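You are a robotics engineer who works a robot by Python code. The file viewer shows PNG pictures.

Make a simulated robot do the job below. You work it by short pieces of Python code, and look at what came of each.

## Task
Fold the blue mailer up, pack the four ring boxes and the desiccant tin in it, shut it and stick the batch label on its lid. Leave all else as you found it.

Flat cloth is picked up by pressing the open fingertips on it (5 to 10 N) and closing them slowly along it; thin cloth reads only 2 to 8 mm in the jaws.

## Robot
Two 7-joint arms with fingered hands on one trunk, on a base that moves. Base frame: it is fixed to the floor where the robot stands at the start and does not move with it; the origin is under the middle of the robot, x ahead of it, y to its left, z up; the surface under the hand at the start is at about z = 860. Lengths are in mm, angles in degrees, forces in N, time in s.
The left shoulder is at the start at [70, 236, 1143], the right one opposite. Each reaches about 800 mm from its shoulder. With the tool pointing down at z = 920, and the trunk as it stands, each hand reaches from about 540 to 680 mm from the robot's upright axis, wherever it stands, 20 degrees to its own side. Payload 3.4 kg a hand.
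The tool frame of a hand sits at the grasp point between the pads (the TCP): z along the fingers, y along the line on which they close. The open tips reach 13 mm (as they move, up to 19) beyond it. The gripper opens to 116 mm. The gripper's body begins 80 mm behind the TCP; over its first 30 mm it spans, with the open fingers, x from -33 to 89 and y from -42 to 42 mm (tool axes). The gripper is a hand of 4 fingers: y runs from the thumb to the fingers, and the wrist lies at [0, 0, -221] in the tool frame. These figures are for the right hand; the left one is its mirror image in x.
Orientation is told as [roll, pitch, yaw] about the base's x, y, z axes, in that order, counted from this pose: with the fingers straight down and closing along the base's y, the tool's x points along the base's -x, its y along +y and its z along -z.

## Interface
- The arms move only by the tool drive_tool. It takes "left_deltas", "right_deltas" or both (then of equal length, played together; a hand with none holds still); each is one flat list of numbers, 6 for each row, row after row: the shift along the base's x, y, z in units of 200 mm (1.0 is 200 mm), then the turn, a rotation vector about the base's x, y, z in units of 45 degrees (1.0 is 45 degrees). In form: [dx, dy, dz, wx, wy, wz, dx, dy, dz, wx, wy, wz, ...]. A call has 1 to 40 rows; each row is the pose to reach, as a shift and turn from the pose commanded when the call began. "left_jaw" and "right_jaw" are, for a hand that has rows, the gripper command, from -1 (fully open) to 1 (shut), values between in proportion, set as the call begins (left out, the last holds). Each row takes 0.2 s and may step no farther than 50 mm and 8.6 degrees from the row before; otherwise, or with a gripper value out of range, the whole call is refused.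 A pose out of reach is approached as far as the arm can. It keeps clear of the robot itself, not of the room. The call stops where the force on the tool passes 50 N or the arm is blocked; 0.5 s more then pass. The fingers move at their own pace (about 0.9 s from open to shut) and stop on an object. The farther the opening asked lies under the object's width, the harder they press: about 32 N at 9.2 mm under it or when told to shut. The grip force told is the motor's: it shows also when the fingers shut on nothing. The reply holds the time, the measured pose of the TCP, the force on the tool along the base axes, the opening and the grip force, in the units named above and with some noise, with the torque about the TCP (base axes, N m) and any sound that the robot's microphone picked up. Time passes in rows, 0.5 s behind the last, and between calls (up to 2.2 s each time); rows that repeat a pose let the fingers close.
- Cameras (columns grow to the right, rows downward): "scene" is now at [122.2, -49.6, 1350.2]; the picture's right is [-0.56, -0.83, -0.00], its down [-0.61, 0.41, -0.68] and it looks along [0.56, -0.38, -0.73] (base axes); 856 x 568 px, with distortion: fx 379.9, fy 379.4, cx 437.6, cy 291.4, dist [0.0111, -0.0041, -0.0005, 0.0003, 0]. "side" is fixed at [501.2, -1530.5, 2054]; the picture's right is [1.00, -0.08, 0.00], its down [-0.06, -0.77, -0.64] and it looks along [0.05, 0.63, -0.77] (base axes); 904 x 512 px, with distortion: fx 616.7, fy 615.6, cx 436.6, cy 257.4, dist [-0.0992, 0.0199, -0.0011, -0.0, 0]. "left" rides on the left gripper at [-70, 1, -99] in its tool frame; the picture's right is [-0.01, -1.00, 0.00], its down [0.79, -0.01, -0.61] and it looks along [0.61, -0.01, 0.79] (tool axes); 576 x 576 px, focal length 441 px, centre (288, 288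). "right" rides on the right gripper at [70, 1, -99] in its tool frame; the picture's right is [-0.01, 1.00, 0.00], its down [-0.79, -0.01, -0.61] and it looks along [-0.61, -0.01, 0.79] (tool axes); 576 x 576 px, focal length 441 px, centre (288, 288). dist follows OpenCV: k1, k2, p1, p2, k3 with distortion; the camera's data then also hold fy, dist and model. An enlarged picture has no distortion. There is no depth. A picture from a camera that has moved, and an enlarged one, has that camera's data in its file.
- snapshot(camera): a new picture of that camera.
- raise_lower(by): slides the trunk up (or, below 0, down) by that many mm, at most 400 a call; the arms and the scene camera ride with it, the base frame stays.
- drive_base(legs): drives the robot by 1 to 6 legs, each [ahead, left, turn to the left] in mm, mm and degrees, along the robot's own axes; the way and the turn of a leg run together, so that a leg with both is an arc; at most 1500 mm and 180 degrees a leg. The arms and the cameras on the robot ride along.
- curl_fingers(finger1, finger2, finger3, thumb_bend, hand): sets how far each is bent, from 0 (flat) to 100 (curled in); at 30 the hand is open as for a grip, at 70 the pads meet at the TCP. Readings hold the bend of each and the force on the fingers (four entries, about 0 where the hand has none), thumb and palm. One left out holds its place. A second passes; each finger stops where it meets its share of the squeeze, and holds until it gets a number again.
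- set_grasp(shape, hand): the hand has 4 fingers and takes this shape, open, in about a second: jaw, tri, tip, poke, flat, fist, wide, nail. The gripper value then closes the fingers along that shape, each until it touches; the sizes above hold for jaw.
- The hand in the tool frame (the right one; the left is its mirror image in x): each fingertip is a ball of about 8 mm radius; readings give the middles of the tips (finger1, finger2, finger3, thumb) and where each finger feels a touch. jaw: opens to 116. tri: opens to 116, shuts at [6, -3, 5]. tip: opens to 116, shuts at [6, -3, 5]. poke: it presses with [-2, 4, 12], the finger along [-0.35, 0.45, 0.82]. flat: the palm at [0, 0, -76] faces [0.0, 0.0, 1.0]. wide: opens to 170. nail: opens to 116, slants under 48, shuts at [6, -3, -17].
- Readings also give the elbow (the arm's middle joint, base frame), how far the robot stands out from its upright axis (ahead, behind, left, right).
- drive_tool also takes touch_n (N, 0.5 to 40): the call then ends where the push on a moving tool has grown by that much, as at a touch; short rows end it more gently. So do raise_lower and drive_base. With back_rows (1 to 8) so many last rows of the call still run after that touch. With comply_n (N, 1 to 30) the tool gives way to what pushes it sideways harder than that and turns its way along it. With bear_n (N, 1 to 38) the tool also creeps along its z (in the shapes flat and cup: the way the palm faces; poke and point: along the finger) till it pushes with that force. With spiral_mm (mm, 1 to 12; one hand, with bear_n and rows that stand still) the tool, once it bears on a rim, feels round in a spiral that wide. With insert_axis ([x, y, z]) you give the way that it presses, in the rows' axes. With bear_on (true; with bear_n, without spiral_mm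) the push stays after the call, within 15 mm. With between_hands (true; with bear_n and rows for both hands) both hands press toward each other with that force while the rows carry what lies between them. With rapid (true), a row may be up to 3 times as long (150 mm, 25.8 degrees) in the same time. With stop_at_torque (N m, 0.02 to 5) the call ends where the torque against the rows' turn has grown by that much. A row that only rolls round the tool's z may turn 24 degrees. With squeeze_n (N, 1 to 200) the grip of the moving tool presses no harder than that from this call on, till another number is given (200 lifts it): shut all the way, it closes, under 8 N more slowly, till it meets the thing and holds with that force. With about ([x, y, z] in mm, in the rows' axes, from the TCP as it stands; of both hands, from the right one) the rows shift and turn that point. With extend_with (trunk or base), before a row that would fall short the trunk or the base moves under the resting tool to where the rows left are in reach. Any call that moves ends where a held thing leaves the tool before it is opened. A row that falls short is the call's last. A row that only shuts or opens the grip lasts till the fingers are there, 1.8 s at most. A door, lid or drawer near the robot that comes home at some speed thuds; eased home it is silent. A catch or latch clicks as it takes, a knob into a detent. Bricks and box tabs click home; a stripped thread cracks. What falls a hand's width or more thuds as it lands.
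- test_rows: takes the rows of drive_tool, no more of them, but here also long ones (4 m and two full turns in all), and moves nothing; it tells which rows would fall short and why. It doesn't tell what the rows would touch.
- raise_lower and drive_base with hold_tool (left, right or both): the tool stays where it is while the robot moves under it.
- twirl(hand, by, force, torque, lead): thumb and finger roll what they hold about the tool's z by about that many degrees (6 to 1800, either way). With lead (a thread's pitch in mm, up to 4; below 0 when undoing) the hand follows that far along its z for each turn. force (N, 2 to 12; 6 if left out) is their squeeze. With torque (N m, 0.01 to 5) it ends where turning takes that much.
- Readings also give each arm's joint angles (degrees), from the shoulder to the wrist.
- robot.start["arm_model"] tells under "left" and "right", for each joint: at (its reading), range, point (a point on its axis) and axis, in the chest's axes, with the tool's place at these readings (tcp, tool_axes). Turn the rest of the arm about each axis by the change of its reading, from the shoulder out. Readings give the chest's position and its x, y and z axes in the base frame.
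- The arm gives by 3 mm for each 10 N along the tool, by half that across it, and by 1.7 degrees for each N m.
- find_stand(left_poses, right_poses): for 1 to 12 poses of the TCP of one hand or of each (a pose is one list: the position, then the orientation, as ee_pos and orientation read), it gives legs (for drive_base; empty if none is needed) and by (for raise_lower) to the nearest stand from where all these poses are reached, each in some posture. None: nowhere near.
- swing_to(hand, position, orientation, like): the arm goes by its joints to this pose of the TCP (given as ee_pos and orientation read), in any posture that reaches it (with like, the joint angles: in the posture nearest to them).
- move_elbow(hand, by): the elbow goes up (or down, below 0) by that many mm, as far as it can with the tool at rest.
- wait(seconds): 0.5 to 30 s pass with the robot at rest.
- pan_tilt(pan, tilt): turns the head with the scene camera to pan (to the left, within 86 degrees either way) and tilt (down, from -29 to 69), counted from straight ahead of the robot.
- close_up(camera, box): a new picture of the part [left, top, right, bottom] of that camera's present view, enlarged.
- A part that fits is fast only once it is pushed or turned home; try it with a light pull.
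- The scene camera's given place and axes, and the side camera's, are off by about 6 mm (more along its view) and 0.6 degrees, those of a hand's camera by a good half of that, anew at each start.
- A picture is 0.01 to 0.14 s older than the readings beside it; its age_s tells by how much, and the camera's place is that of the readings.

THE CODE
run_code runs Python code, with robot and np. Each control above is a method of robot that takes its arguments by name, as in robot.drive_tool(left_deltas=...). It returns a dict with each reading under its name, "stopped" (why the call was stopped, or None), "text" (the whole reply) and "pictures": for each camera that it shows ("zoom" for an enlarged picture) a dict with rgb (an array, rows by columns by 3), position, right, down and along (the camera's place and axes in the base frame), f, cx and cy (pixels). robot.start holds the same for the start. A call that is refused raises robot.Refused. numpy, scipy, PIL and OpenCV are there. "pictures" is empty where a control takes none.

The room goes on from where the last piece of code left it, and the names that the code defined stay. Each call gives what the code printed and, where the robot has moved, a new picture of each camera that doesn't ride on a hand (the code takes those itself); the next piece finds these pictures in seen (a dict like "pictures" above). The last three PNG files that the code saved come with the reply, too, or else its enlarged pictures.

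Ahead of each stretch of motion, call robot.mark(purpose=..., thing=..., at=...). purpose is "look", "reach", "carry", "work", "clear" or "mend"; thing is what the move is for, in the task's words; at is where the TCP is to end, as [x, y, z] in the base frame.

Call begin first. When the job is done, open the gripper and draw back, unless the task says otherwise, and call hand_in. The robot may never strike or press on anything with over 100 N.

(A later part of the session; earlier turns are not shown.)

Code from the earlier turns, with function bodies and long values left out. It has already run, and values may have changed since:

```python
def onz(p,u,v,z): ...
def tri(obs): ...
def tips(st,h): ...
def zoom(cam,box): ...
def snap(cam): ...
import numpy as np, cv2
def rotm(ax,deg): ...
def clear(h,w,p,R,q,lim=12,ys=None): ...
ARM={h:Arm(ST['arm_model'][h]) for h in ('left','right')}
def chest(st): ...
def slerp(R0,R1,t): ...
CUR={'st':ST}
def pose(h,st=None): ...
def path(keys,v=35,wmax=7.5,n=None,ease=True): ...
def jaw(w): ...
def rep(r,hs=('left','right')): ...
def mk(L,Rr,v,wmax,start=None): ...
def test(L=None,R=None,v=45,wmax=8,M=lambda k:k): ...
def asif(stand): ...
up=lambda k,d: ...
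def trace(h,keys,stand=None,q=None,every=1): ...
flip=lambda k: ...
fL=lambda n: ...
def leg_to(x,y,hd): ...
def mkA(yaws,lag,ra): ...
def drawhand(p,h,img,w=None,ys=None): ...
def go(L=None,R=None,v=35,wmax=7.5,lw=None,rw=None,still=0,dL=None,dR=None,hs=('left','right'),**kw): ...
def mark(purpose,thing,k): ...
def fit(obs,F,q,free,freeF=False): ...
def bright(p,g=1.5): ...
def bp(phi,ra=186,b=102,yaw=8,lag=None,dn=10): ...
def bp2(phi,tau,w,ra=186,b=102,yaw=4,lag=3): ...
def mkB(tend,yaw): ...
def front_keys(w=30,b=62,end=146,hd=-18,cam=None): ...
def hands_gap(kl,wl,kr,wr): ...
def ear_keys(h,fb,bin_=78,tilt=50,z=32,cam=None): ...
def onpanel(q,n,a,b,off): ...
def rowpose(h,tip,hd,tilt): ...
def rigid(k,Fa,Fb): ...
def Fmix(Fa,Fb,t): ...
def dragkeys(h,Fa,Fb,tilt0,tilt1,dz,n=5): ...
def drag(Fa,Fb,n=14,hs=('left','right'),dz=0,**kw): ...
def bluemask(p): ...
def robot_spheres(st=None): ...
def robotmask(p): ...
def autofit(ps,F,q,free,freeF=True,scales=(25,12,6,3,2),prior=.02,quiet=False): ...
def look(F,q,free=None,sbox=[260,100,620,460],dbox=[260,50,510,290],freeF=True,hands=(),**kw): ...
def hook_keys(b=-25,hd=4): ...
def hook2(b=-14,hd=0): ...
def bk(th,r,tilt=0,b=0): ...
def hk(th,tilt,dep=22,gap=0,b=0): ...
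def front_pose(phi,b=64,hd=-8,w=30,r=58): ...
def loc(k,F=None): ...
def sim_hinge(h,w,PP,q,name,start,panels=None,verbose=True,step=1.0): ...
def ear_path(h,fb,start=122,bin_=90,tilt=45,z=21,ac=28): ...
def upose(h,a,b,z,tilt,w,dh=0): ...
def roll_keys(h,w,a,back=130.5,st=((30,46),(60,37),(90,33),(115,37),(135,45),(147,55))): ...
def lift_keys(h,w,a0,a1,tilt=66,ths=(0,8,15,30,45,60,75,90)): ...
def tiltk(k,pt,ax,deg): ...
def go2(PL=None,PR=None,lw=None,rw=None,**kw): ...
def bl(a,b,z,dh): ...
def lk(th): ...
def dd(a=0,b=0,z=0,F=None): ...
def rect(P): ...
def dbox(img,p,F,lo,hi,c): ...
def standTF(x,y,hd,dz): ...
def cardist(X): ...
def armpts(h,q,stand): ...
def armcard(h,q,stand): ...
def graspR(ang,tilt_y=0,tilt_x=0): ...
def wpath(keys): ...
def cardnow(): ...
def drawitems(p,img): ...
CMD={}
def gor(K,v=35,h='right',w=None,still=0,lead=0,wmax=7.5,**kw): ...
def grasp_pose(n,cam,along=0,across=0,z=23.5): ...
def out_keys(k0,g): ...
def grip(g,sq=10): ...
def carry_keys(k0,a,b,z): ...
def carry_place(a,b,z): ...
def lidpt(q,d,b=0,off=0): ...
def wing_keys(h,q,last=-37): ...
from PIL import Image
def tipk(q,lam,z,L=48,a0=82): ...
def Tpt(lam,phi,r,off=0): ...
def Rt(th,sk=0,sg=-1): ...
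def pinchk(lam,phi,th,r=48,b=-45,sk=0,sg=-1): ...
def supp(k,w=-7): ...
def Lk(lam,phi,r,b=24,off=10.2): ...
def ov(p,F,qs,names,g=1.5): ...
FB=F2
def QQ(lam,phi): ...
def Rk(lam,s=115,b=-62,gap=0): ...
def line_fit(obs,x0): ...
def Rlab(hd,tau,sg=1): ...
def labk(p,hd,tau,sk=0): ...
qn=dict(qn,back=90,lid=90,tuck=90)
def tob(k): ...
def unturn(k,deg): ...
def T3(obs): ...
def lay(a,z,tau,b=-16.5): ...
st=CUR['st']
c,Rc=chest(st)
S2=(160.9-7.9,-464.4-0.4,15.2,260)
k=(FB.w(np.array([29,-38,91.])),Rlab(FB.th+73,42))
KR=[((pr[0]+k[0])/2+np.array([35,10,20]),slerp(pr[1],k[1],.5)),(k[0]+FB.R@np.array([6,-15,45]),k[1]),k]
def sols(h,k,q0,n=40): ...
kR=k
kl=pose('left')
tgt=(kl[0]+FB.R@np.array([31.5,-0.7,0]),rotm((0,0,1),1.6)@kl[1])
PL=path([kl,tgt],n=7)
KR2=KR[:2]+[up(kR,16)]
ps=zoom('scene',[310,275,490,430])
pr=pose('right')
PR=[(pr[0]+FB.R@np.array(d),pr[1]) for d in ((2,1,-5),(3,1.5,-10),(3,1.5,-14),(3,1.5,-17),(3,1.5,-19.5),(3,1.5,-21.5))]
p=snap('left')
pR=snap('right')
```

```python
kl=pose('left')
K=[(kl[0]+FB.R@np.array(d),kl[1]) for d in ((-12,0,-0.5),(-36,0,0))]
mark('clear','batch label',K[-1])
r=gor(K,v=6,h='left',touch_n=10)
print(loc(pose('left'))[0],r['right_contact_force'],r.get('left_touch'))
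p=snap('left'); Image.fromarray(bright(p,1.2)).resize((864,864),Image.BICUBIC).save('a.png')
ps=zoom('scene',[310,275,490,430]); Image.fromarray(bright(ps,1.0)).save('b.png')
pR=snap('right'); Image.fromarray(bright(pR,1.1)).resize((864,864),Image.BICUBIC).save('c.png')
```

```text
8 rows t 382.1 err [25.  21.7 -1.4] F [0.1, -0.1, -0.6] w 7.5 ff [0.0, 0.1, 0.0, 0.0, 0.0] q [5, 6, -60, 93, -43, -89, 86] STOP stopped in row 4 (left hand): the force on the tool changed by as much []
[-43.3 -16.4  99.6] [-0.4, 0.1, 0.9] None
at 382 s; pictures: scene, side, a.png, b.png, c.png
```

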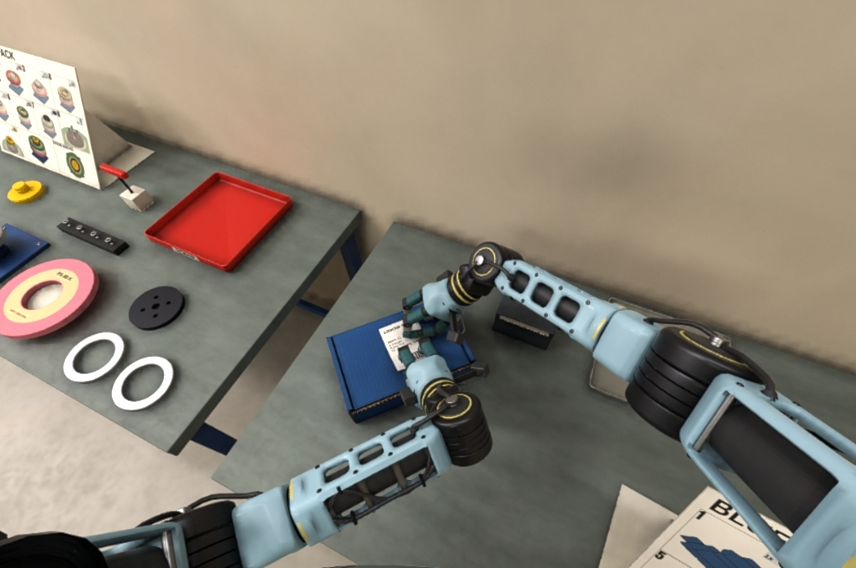

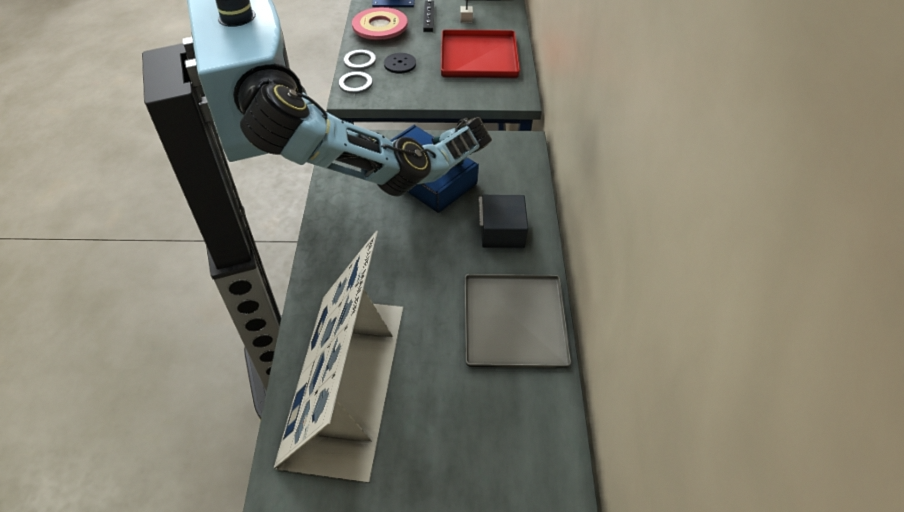

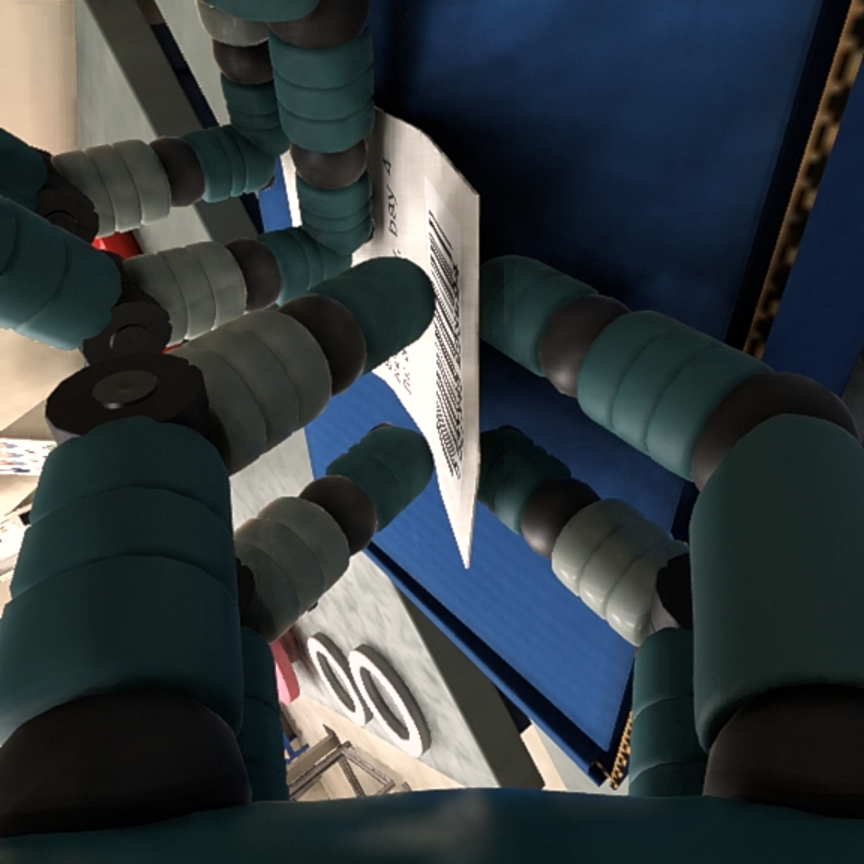

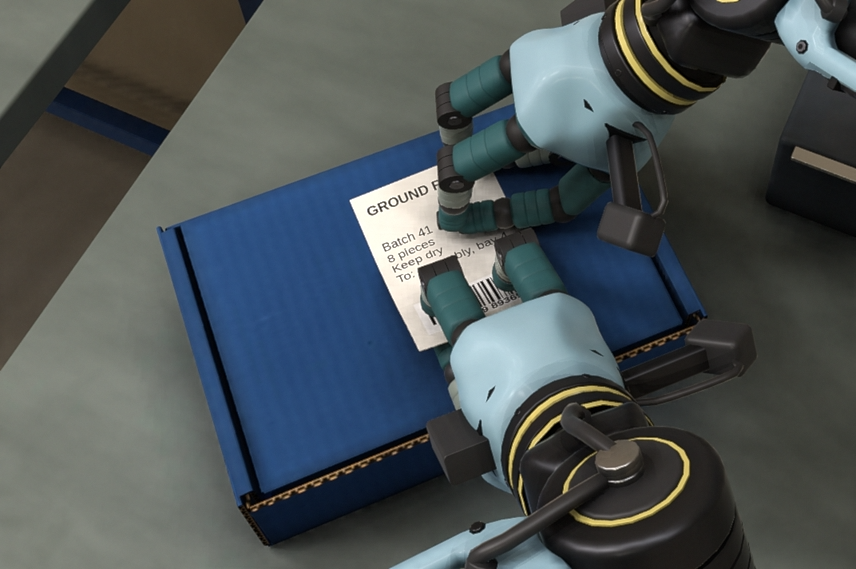

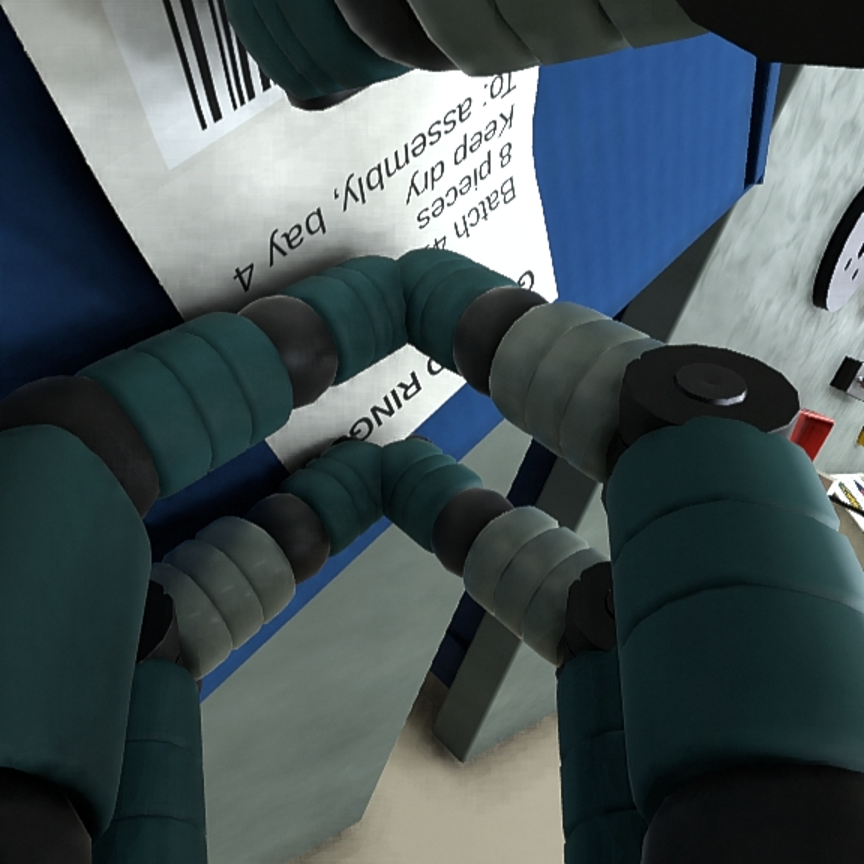

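```python
print(loc(pose('right'))[0])
kl=pose('left'); pr=pose('right')
PL=[kl]*2+path([kl,(kl[0]+FB.R@np.array([-32,0,1.5]),kl[1])],v=7)
PR=[up(pr,-2),up(pr,-4)]
mark('clear','batch label',PL[-1])
r=go2(PL,PR); CMD['left']=CMD['right']=None
print(loc(pose('left'))[0],loc(pose('right'))[0])
p=snap('left'); Image.fromarray(bright(p,1.2)).resize((864,864),Image.BICUBIC).save('a.png')
ps=zoom('scene',[310,275,490,430]); Image.fromarray(bright(ps,1.0)).save('b.png')
pR=snap('right'); Image.fromarray(bright(pR,1.1)).resize((864,864),Image.BICUBIC).save('c.png')
```

```text
[ 31.8 -35.2  91.5]
rows 9
t 384.9 stopped: None
  left [518.8, -323.3, 962.6] [50.3, 2.4, -48.2] F [0.9, -0.9, -0.3] T [0.05, 0.04, 0.02] w 7.8 g 0.0 ff [0.1, 0.1, 0.0, 0.1, 0.0, 0.1] q [2, 4, -62, 94, -46, -92, 87]
  right [610.2, -264.7, 950.6] [42.1, -0.3, 25.2] F [-2.1, -1.0, 9.8] T [-0.02, -0.14, -0.01] w 0.9 g 32.3 ff [0.0, 0.0, 0.0, 0.0, 0.0, 0.0] q [50, 6, -73, 46, -84, 55, 100]
  > left joints allow a turn about the tool's z of: [330.0, -90.0]
  > right joints allow a turn about the tool's z of: [70.0, -270.0]
  > stops so far: 1, the hardest at 53 N
[-75.2 -17.9 102.3] [ 31.9 -36.2  90.3]
at 385 s; pictures: scene, side, a.png, b.png, c.png
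```

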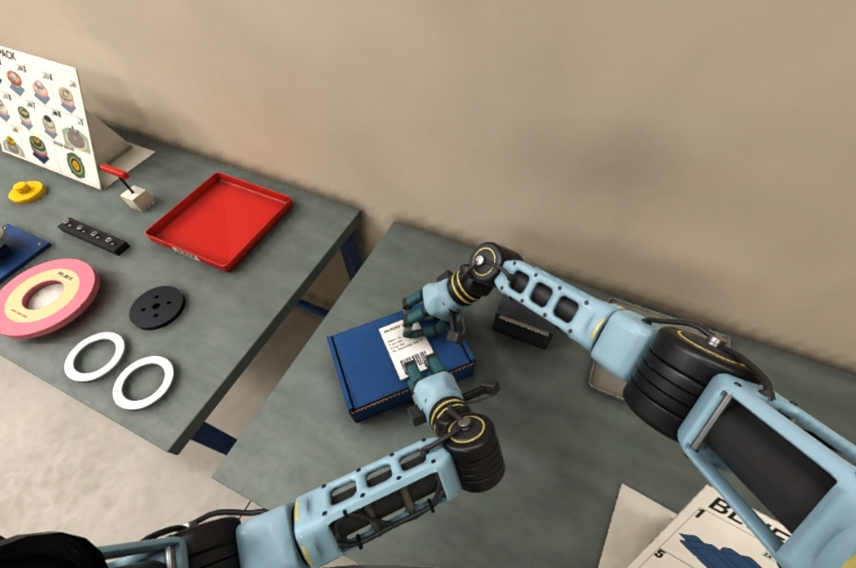

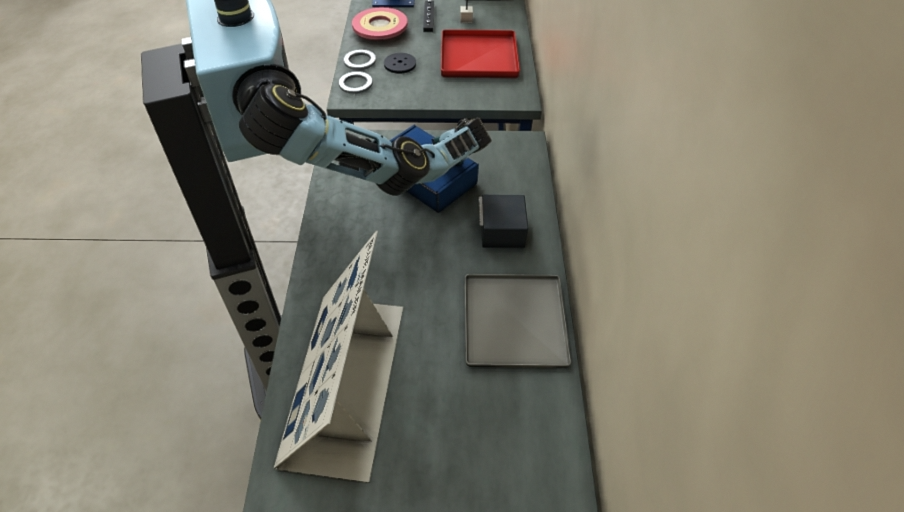

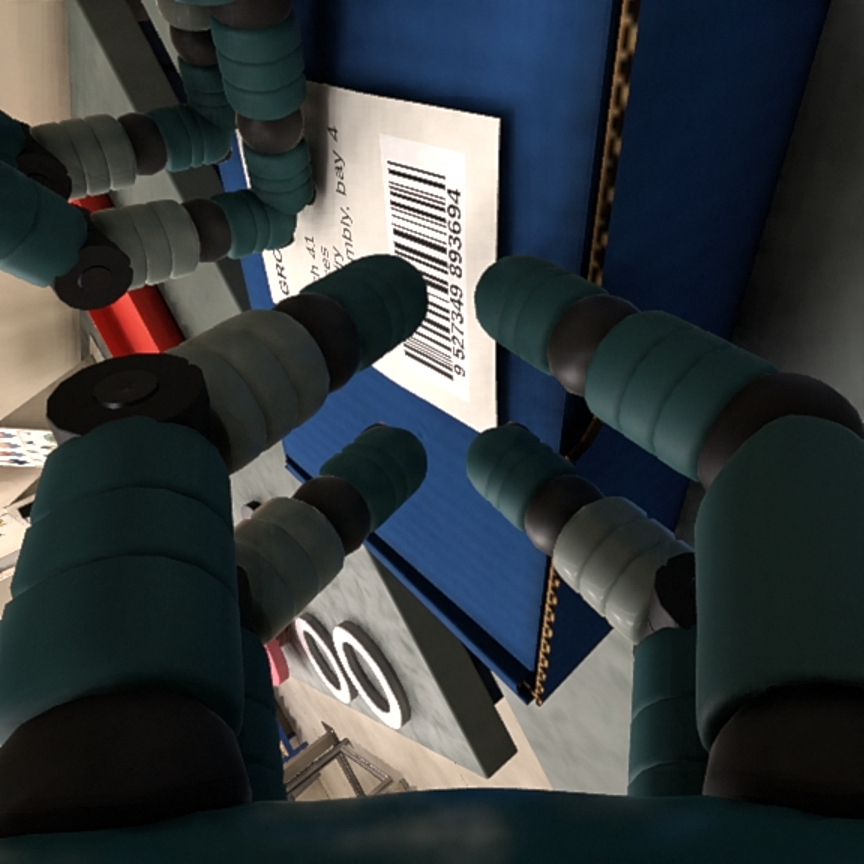

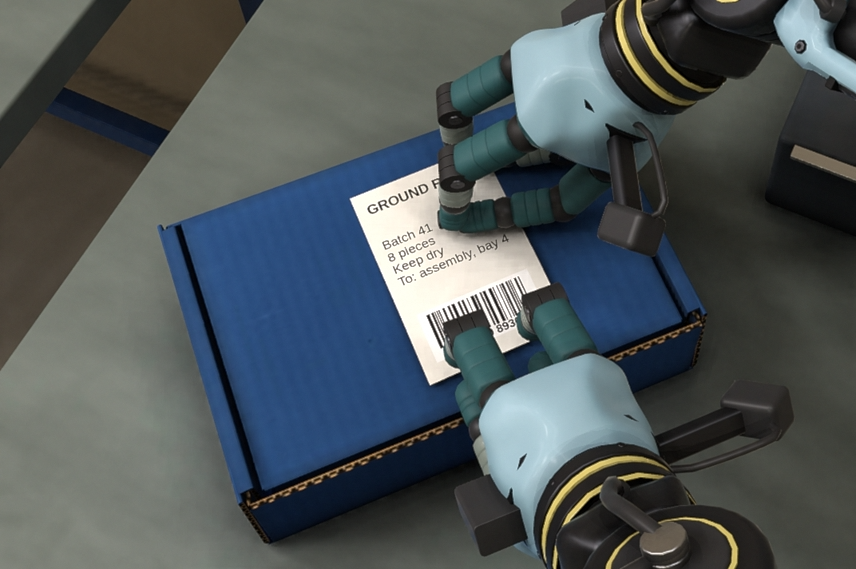

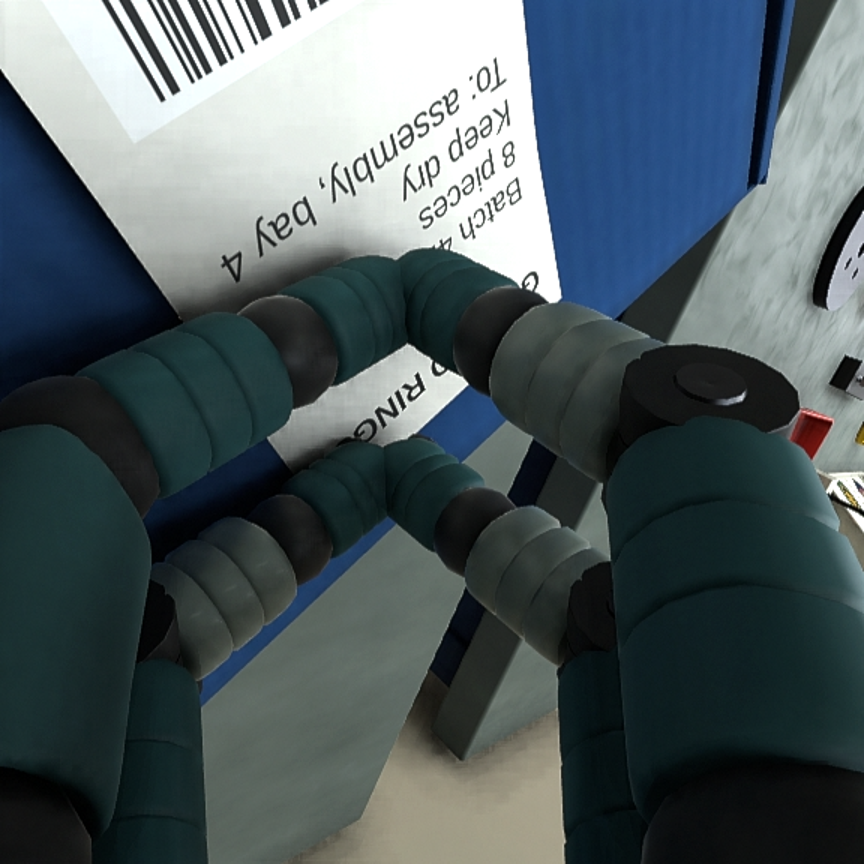

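```python
zl=860.3+77
C={'FL':FB.l(np.ravel(onz(ps,351,198,zl))),'NL':FB.l(np.ravel(onz(ps,429,385,zl))),'FR':FB.l(np.ravel(onz(pR,291/1.5,471/1.5,zl)))}
print(C); X=tri([(ps,429,385),(p,497/1.5,430/1.5)]); print(FB.l(X[0]),X[1]); print('NR',FB.l(np.ravel(onz(p,499/1.5,118/1.5,zl+2))))
for uv in ((180,226),(260,489)): print('lid',FB.l(np.ravel(onz(ps,*uv,860.3+76))))
Rv4=Rlab(FB.th,0); kl=pose('left'); pr=pose('right')
d1=(FB.w(np.array([-22,-16,96.])),Rv4); d2=(FB.w(np.array([17,-16,96.])),Rv4)
KL=[(FB.w(np.array([-62,-17,116.])),slerp(kl[1],Rv4,.3)),(FB.w(np.array([-30,-16,116.])),slerp(kl[1],Rv4,.85)),d1]
KR=[up(pr,25),(FB.w(np.array([35,-120,175.])),pr[1]),(np.array([715,-520,1150.]),slerp(pr[1],Rlab(103,44),1))]
PL=[kl]*3+path([kl]+KL,v=16); PR=path([pr]+KR,v=32); print(len(PL),len(PR))
for i in range(max(len(PL),len(PR))):
    a_=PL[min(i,len(PL)-1)]; b_=PR[min(i,len(PR)-1)]; print(np.round(FB.l(a_[0])),hands_gap(a_,24,b_,40)[0],clear('left',24,*loc(a_),qn,8))
test(L=KL+[d2]); trace('left',KL+[d2]); trace('right',KR)
```

```text
{'FL': array([53. , 23.4, 77. ]), 'NL': array([-61.1,  21. ,  77. ]), 'FR': array([ 38.1, -53.8,  77. ])}
[-56.6  19.9  69.8] [1.6 1.6]
NR [-61.8 -59.5  79. ]
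lid [ 73.2 111.3  76. ]
lid [-77.3 111.6  76. ]
12 13
[-75. -18. 102.] 25 {'front': (0.8, 'f4 tip'), 'lid': (4.1, 'f4 tip'), 'tuck': (4.1, 'f4 tip')}
[-75. -18. 102.] 49 {'front': (0.8, 'f4 tip'), 'lid': (4.1, 'f4 tip'), 'tuck': (4.1, 'f4 tip')}
[-75. -18. 102.] 68 {'front': (0.8, 'f4 tip'), 'lid': (4.1, 'f4 tip'), 'tuck': (4.1, 'f4 tip')}
[-73. -18. 106.] 82 {'front': (4.2, 'f4 tip'), 'lid': (6.1, 'f4 tip'), 'tuck': (6.1, 'f4 tip')}
[-67. -17. 113.] 82 {}
[-61. -17. 116.] 90 {}
[-53. -17. 116.] 88 {}
[-45. -16. 116.] 79 {}
[-36. -16. 116.] 85 {}
[-28. -16. 115.] 106 {}
[-23. -16. 102.] 139 {}
[-22. -16.  96.] 168 {'lid': (7.0, 'f3 tip')}
[-22. -16.  96.] 179 {'lid': (7.0, 'f3 tip')}
every row is in reach
left fingertips at the last pose, as now bent (base frame): [[607.0, -265.0, 951.0], [581.0, -237.0, 952.0], [564.0, -253.0, 951.0], [589.0, -281.0, 952.0]]
0 [ -4  -3 -46 101 -38 -89  68] err 0 marg 20 elbow [ 173.4 -250.2 1130.2]
1 [  12   -1  -33   95   -1 -102   59] err 0 marg 13 elbow [ 245.4 -217.4 1141.2]
2 [ 39  20 -65  86  44 -89  83] err 0 marg 13 elbow [ 314.5 -103.2 1205.8]
3 [ 53  23 -79  79  57 -79  83] err 0 marg 28 elbow [ 346.2  -85.2 1249. ]
0 [ 53   9 -77  52 -80  55 104] err 0 marg 29 elbow [ 505.2 -631.7 1244.3]
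1 [ 60  19 -75  56 -74  63 101] err 0 marg 33 elbow [ 528.8 -673.7 1276.4]
2 [ 64  56 -71  82 -61  69 106] err 0 marg 46 elbow [ 496.4 -837.2 1338.1]
at 385 s; pictures: scene, side
```

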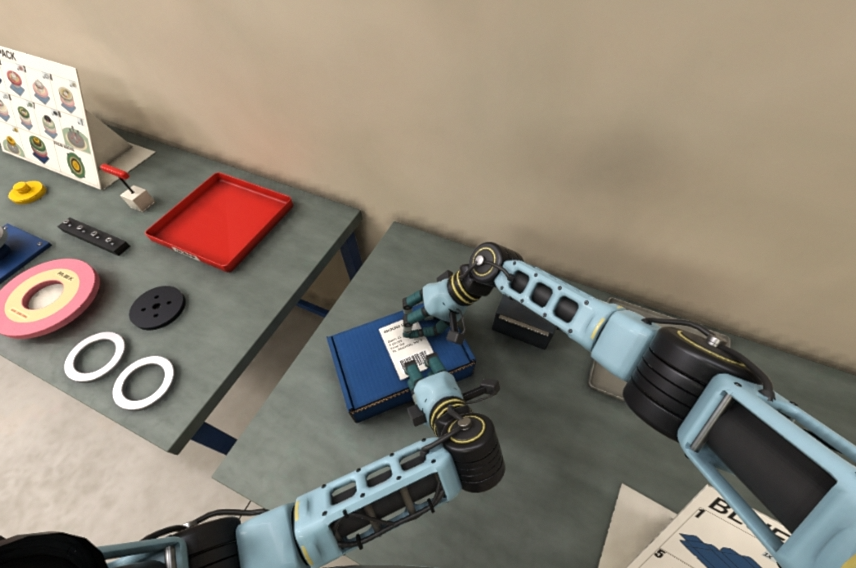

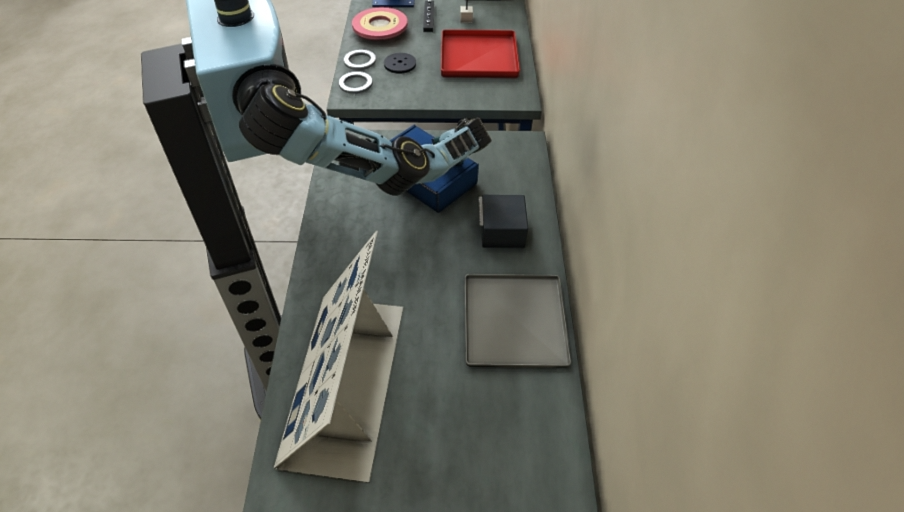

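```python
d1=(FB.w(np.array([15,-16.5,97.])),Rv4); d2=(FB.w(np.array([-23,-16.5,97.])),Rv4)
KL=[(FB.w(np.array([-58,-17,119.])),slerp(kl[1],Rv4,.25)),(FB.w(np.array([-5,-16.5,118.])),slerp(kl[1],Rv4,.85)),d1]
k1=up(kl,8)
PL=[up(kl,4),k1]+path([k1]+KL,v=16); PR=path([pr]+KR,v=34)
print([hands_gap(PL[min(i,len(PL)-1)],24,PR[min(i,len(PR)-1)],0)[0] for i in range(max(len(PL),len(PR)))])
assert min(hands_gap(PL[min(i,len(PL)-1)],24,PR[min(i,len(PR)-1)],0)[0] for i in range(max(len(PL),len(PR))))>15
mark('reach','batch label: press it down',d1)
r=go2(PL,PR,lw=22); cardnow()
print(loc(pose('left'))[0],[np.round(FB.l(t),1) for t in tips(r,'left')])
p=snap('left'); Image.fromarray(bright(p,1.0)).resize((864,864),Image.BICUBIC).save('a.png')
pD=zoom('side',[385,110,485,190]); Image.fromarray(bright(pD,1.0)).save('c.png')
```

```text
[23, 43, 63, 63, 68, 82, 67, 68, 88, 117, 153, 183, 195]
rows 13
t 388.8 stopped: None
  left [582.5, -261.7, 959.0] [-0.2, 0.0, -47.6] F [-0.1, 0.2, 0.1] T [-0.01, -0.01, 0.02] w 21.9 g 0.0 ff [0.0, 0.1, 0.0, 0.0, 0.1, 0.0] q [19, -3, -24, 82, 6, -100, 52]
  right [715.8, -520.9, 1145.7] [44.0, 0.1, 13.0] F [0.2, 0.6, 0.2] T [-0.01, -0.01, -0.03] w 0.8 g 31.5 ff [0.0, 0.0, 0.0, 0.0, 0.0, 0.0] q [56, 55, -58, 83, -68, 73, 109]
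  > left joints allow a turn about the tool's z of: [260.0, -30.0]
  > right joints allow a turn about the tool's z of: [60.0, -280.0]
  > stops so far: 1, the hardest at 53 N
elbow [ 302. -786.  454.] card gap 158
[ 13.4 -15.3  98.7] [array([ 33.1, -33.9,  94.2]), array([32.9,  3.4, 95.1]), array([-5.5,  4. , 94.3]), array([ -6.1, -34.4,  94.3])]
at 389 s; pictures: scene, side, a.png, c.png
```

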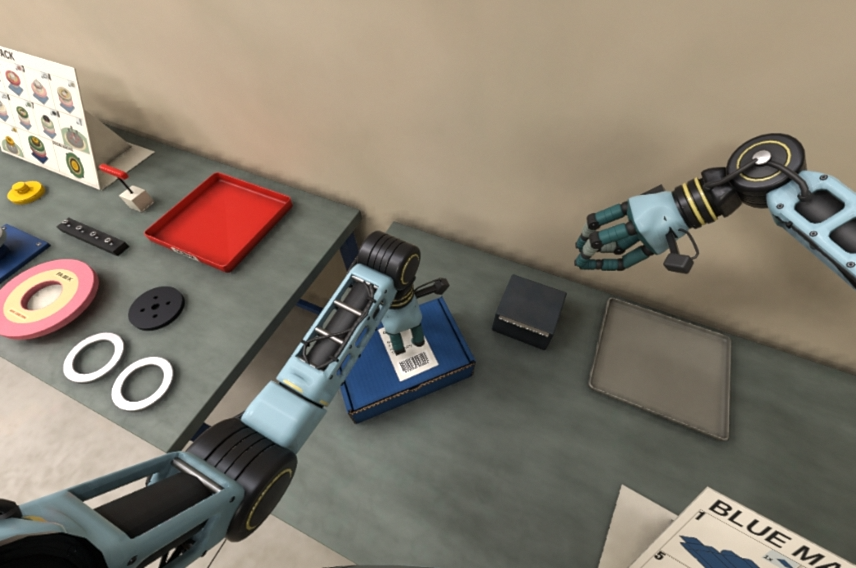

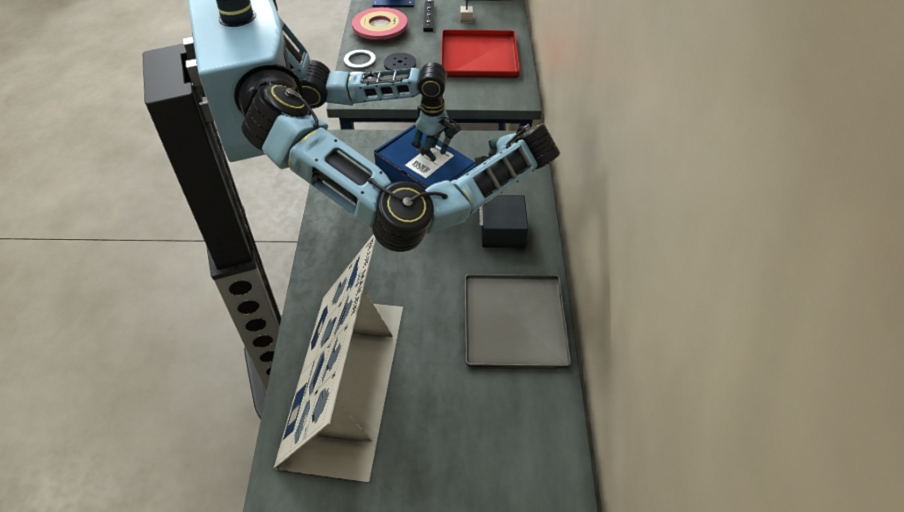

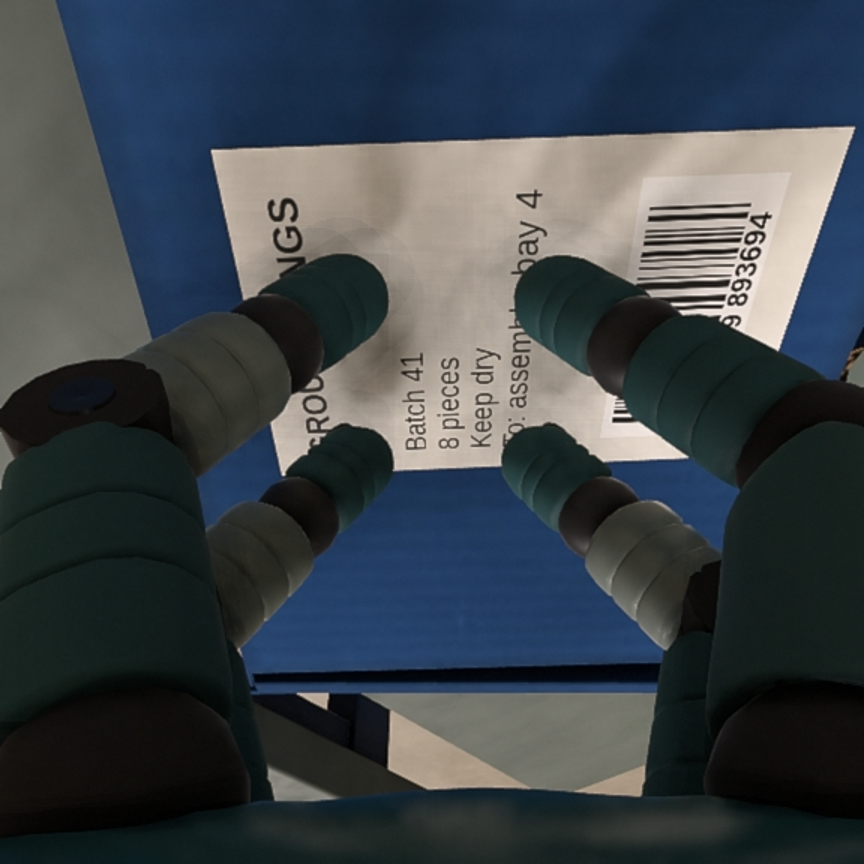

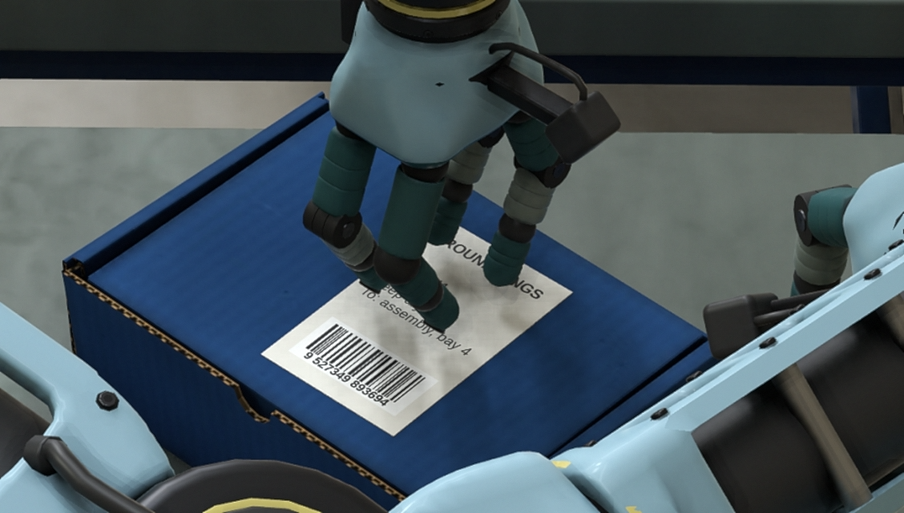

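```python
mark('work','batch label: press it down',up(pose('left'),-10))
r=rep(robot.drive_tool(left_deltas=dd(0.5,-0.5,-4)+dd(1,-1,-7)*7,bear_n=18),('left',)); CUR['st']=r
print(r['text'][:300])
print(loc(pose('left'))[0],[np.round(FB.l(t),1) for t in tips(r,'left')],FB.R.T@np.array(r['left_torque']))
p=snap('left'); Image.fromarray(bright(p,1.0)).resize((864,864),Image.BICUBIC).save('a.png')
pD=zoom('side',[385,110,485,190]); Image.fromarray(bright(pD,1.0)).save('c.png')
```

```text
t 390.6 stopped: None
  left [585.9, -260.5, 948.1] [0.6, 0.1, -47.6] F [-2.6, 2.2, 17.3] T [0.36, -0.16, 0.04] w 22.4 g 0.1 ff [5.8, 11.4, 0.1, 0.1, 0.0, 0.1] q [20, -3, -24, 79, 5, -98, 52]
  > left_touch: [[-20.1, 19.5, 13.0], [17.2, 19.7, 12.2], -, -]
  > left joints allow a turn about the tool's z of: [250.0, -30.0]
  > stops so far: 1, the hardest at 53 N
clock: 390.6
left_ee_pos: [585.9, -260.5, 948.1]
left_orientation: [0.6, 0.1, -47.6]
left_contact_force: [-2.6, 2.2, 17.3]
left_mean force: [-1.65, 2.85, 20.22]
left_torque: [0.36, -0.16, 0.04]
left_width: 22.4
left_grasp_force: 0.1
left_shape: jaw
left_bend: [64.0, 63.0, 62.0, 62.0]
left_finger for
[ 16.7 -16.7  87.8] [array([ 33.5, -35.9,  83.4]), array([34. ,  2.7, 84.9]), array([-2.2,  2.6, 83.1]), array([ -2.2, -35.7,  84. ])] [ 0.2 -0.4  0. ]
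at 391 s; pictures: scene, side, a.png, c.png
```

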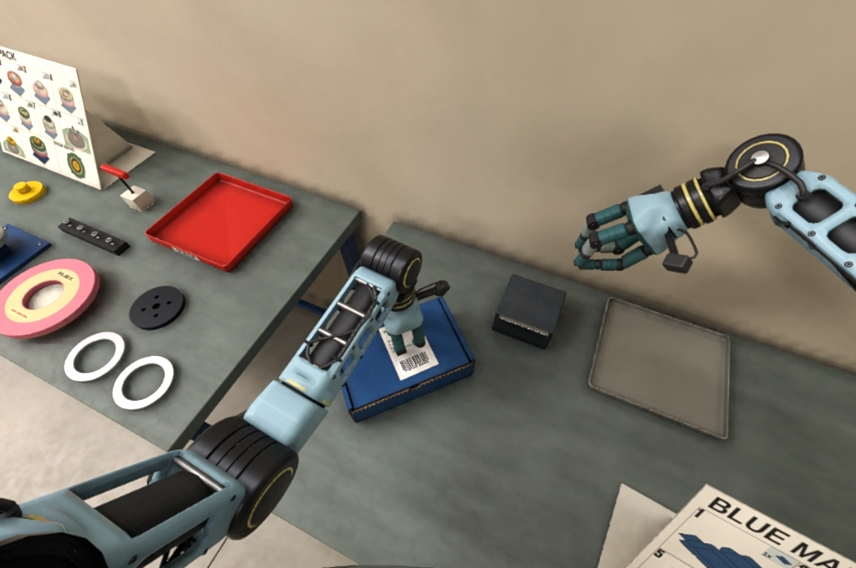

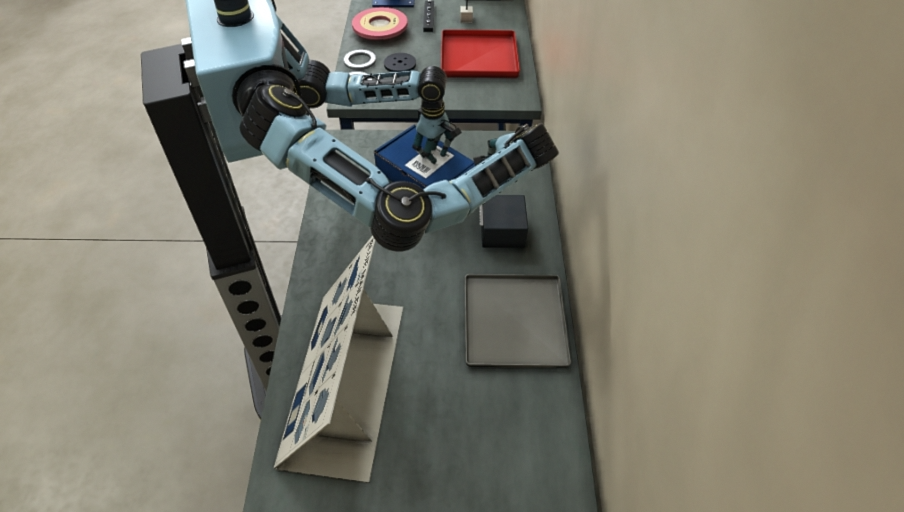

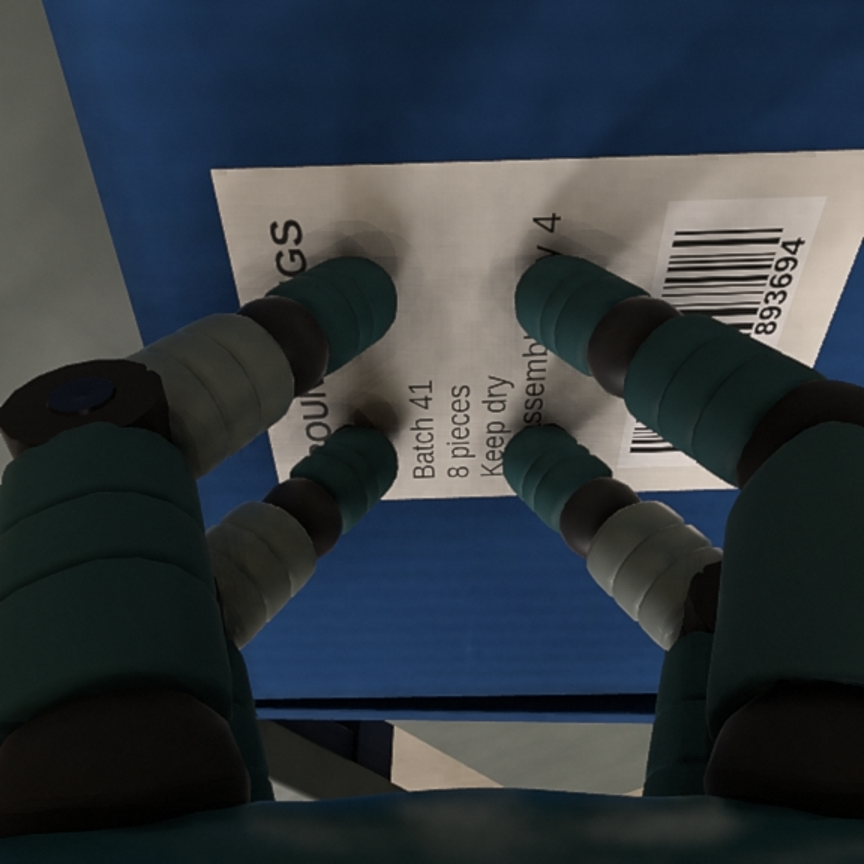

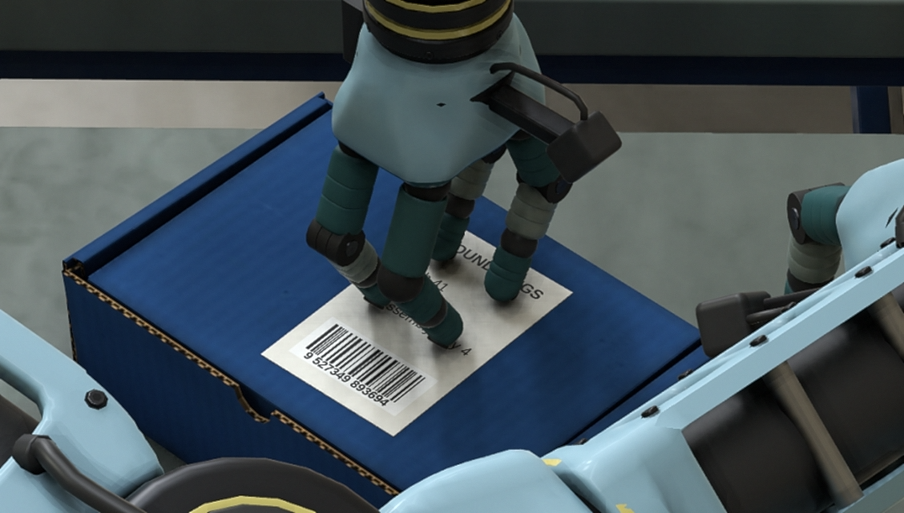

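```python
kl=pose('left')
K=[(kl[0]+FB.R@np.array(d),kl[1]) for d in ((-3,0,10),(-19,0,14),(-36,0,11),(-39,0,6))]
mark('work','batch label: press it down',K[-1]); CMD['left']=None
r=gor(K,v=12,h='left')
r=rep(robot.drive_tool(left_deltas=dd(0,0,-1)*6,bear_n=17),('left',)); CUR['st']=r
print(loc(pose('left'))[0],[np.round(FB.l(t),1) for t in tips(r,'left')],FB.R.T@np.array(r['left_torque']))
p=snap('left'); Image.fromarray(bright(p,1.0)).resize((864,864),Image.BICUBIC).save('a.png')
```

```text
6 rows t 392.3 err [-0.6 -0.8 -6.4] F [0.9, 0.8, 3.7] w 22.9 ff [1.6, 1.3, 0.0, 0.0, 0.0] q [14, -3, -27, 87, 3, -100, 55]  []
t 394.0 stopped: None
  left [557.6, -286.8, 948.0] [0.7, -0.2, -47.6] F [-0.2, 2.9, 17.6] T [0.28, -0.24, 0.08] w 21.7 g 0.1 ff [9.3, 8.5, 0.0, 0.1, 0.0, 0.0] q [14, -3, -27, 86, 3, -100, 55]
  > left_touch: [[-18.0, 19.7, 14.6], [19.3, 19.4, 13.7], -, -]
  > left joints allow a turn about the tool's z of: [260.0, -20.0]
  > stops so far: 1, the hardest at 53 N
[-21.9 -17.1  87.7] [array([ -4. , -36.1,  83.5]), array([-3.5,  1.8, 82.2]), array([-40.8,   2.2,  82.9]), array([-40.8, -36.1,  83.9])] [ 0.  -0.4  0.1]
at 394 s; pictures: scene, side, a.png
```

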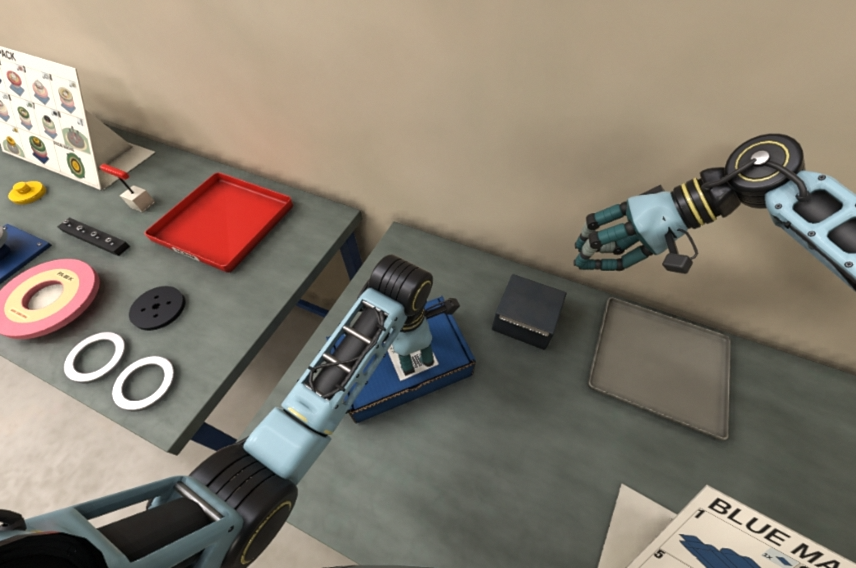

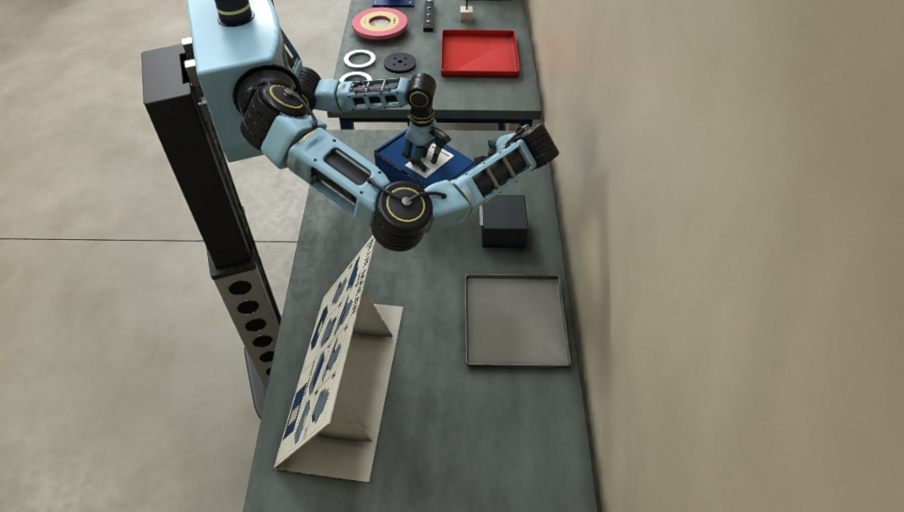

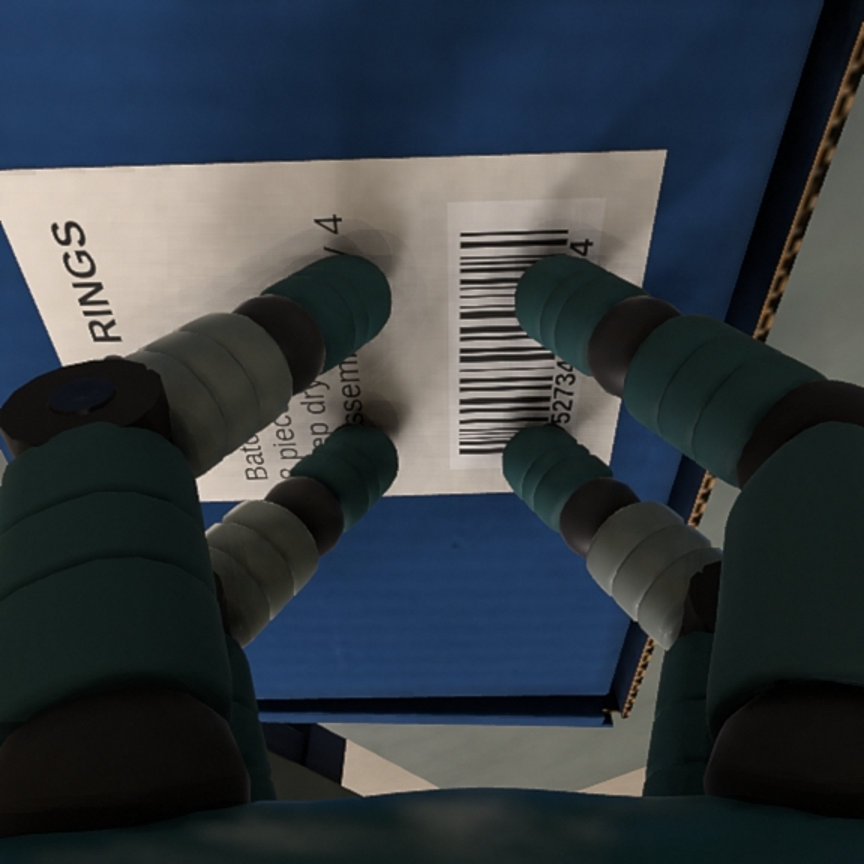

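```python
bax=FB.R@np.array([0,1.,0])
def rk(deg): return [0.,0.,0.]+[float(x) for x in -bax*deg/45]
mark('work','batch label: press it down',pose('left'))
r=rep(robot.drive_tool(left_deltas=rk(1.3)+rk(2.7)+rk(4)*5,about=[0,0,-5],bear_n=16),('left',)); CUR['st']=r
print(loc(pose('left'))[0],[np.round(FB.l(t),1) for t in tips(r,'left')],FB.R.T@np.array(r['left_torque']))
p=snap('left'); Image.fromarray(bright(p,1.0)).resize((864,864),Image.BICUBIC).save('a.png')
pD=zoom('side',[385,110,485,190]); Image.fromarray(bright(pD,1.0)).save('c.png')
```

```text
t 396.1 stopped: None
  left [555.8, -288.0, 947.7] [3.3, -0.3, -47.5] F [-1.8, 1.1, 17.7] T [-0.23, 0.25, 0.01] w 21.7 g 0.0 ff [0.0, 0.1, 8.0, 0.1, 9.5, 0.0] q [12, -3, -29, 88, 1, -98, 56]
  > left_touch: [-, -, [20.7, -19.8, 13.0], [-18.1, -19.8, 14.4]]
  > left joints allow a turn about the tool's z of: [270.0, -20.0]
  > stops so far: 1, the hardest at 53 N
[-24.  -16.8  87.4] [array([ -4.1, -35. ,  85.3]), array([-3.5,  2.2, 83.2]), array([-41.5,   1.9,  83.1]), array([-41.3, -36.2,  81.3])] [-0.   0.3  0. ]
at 396 s; pictures: scene, side, a.png, c.png
```

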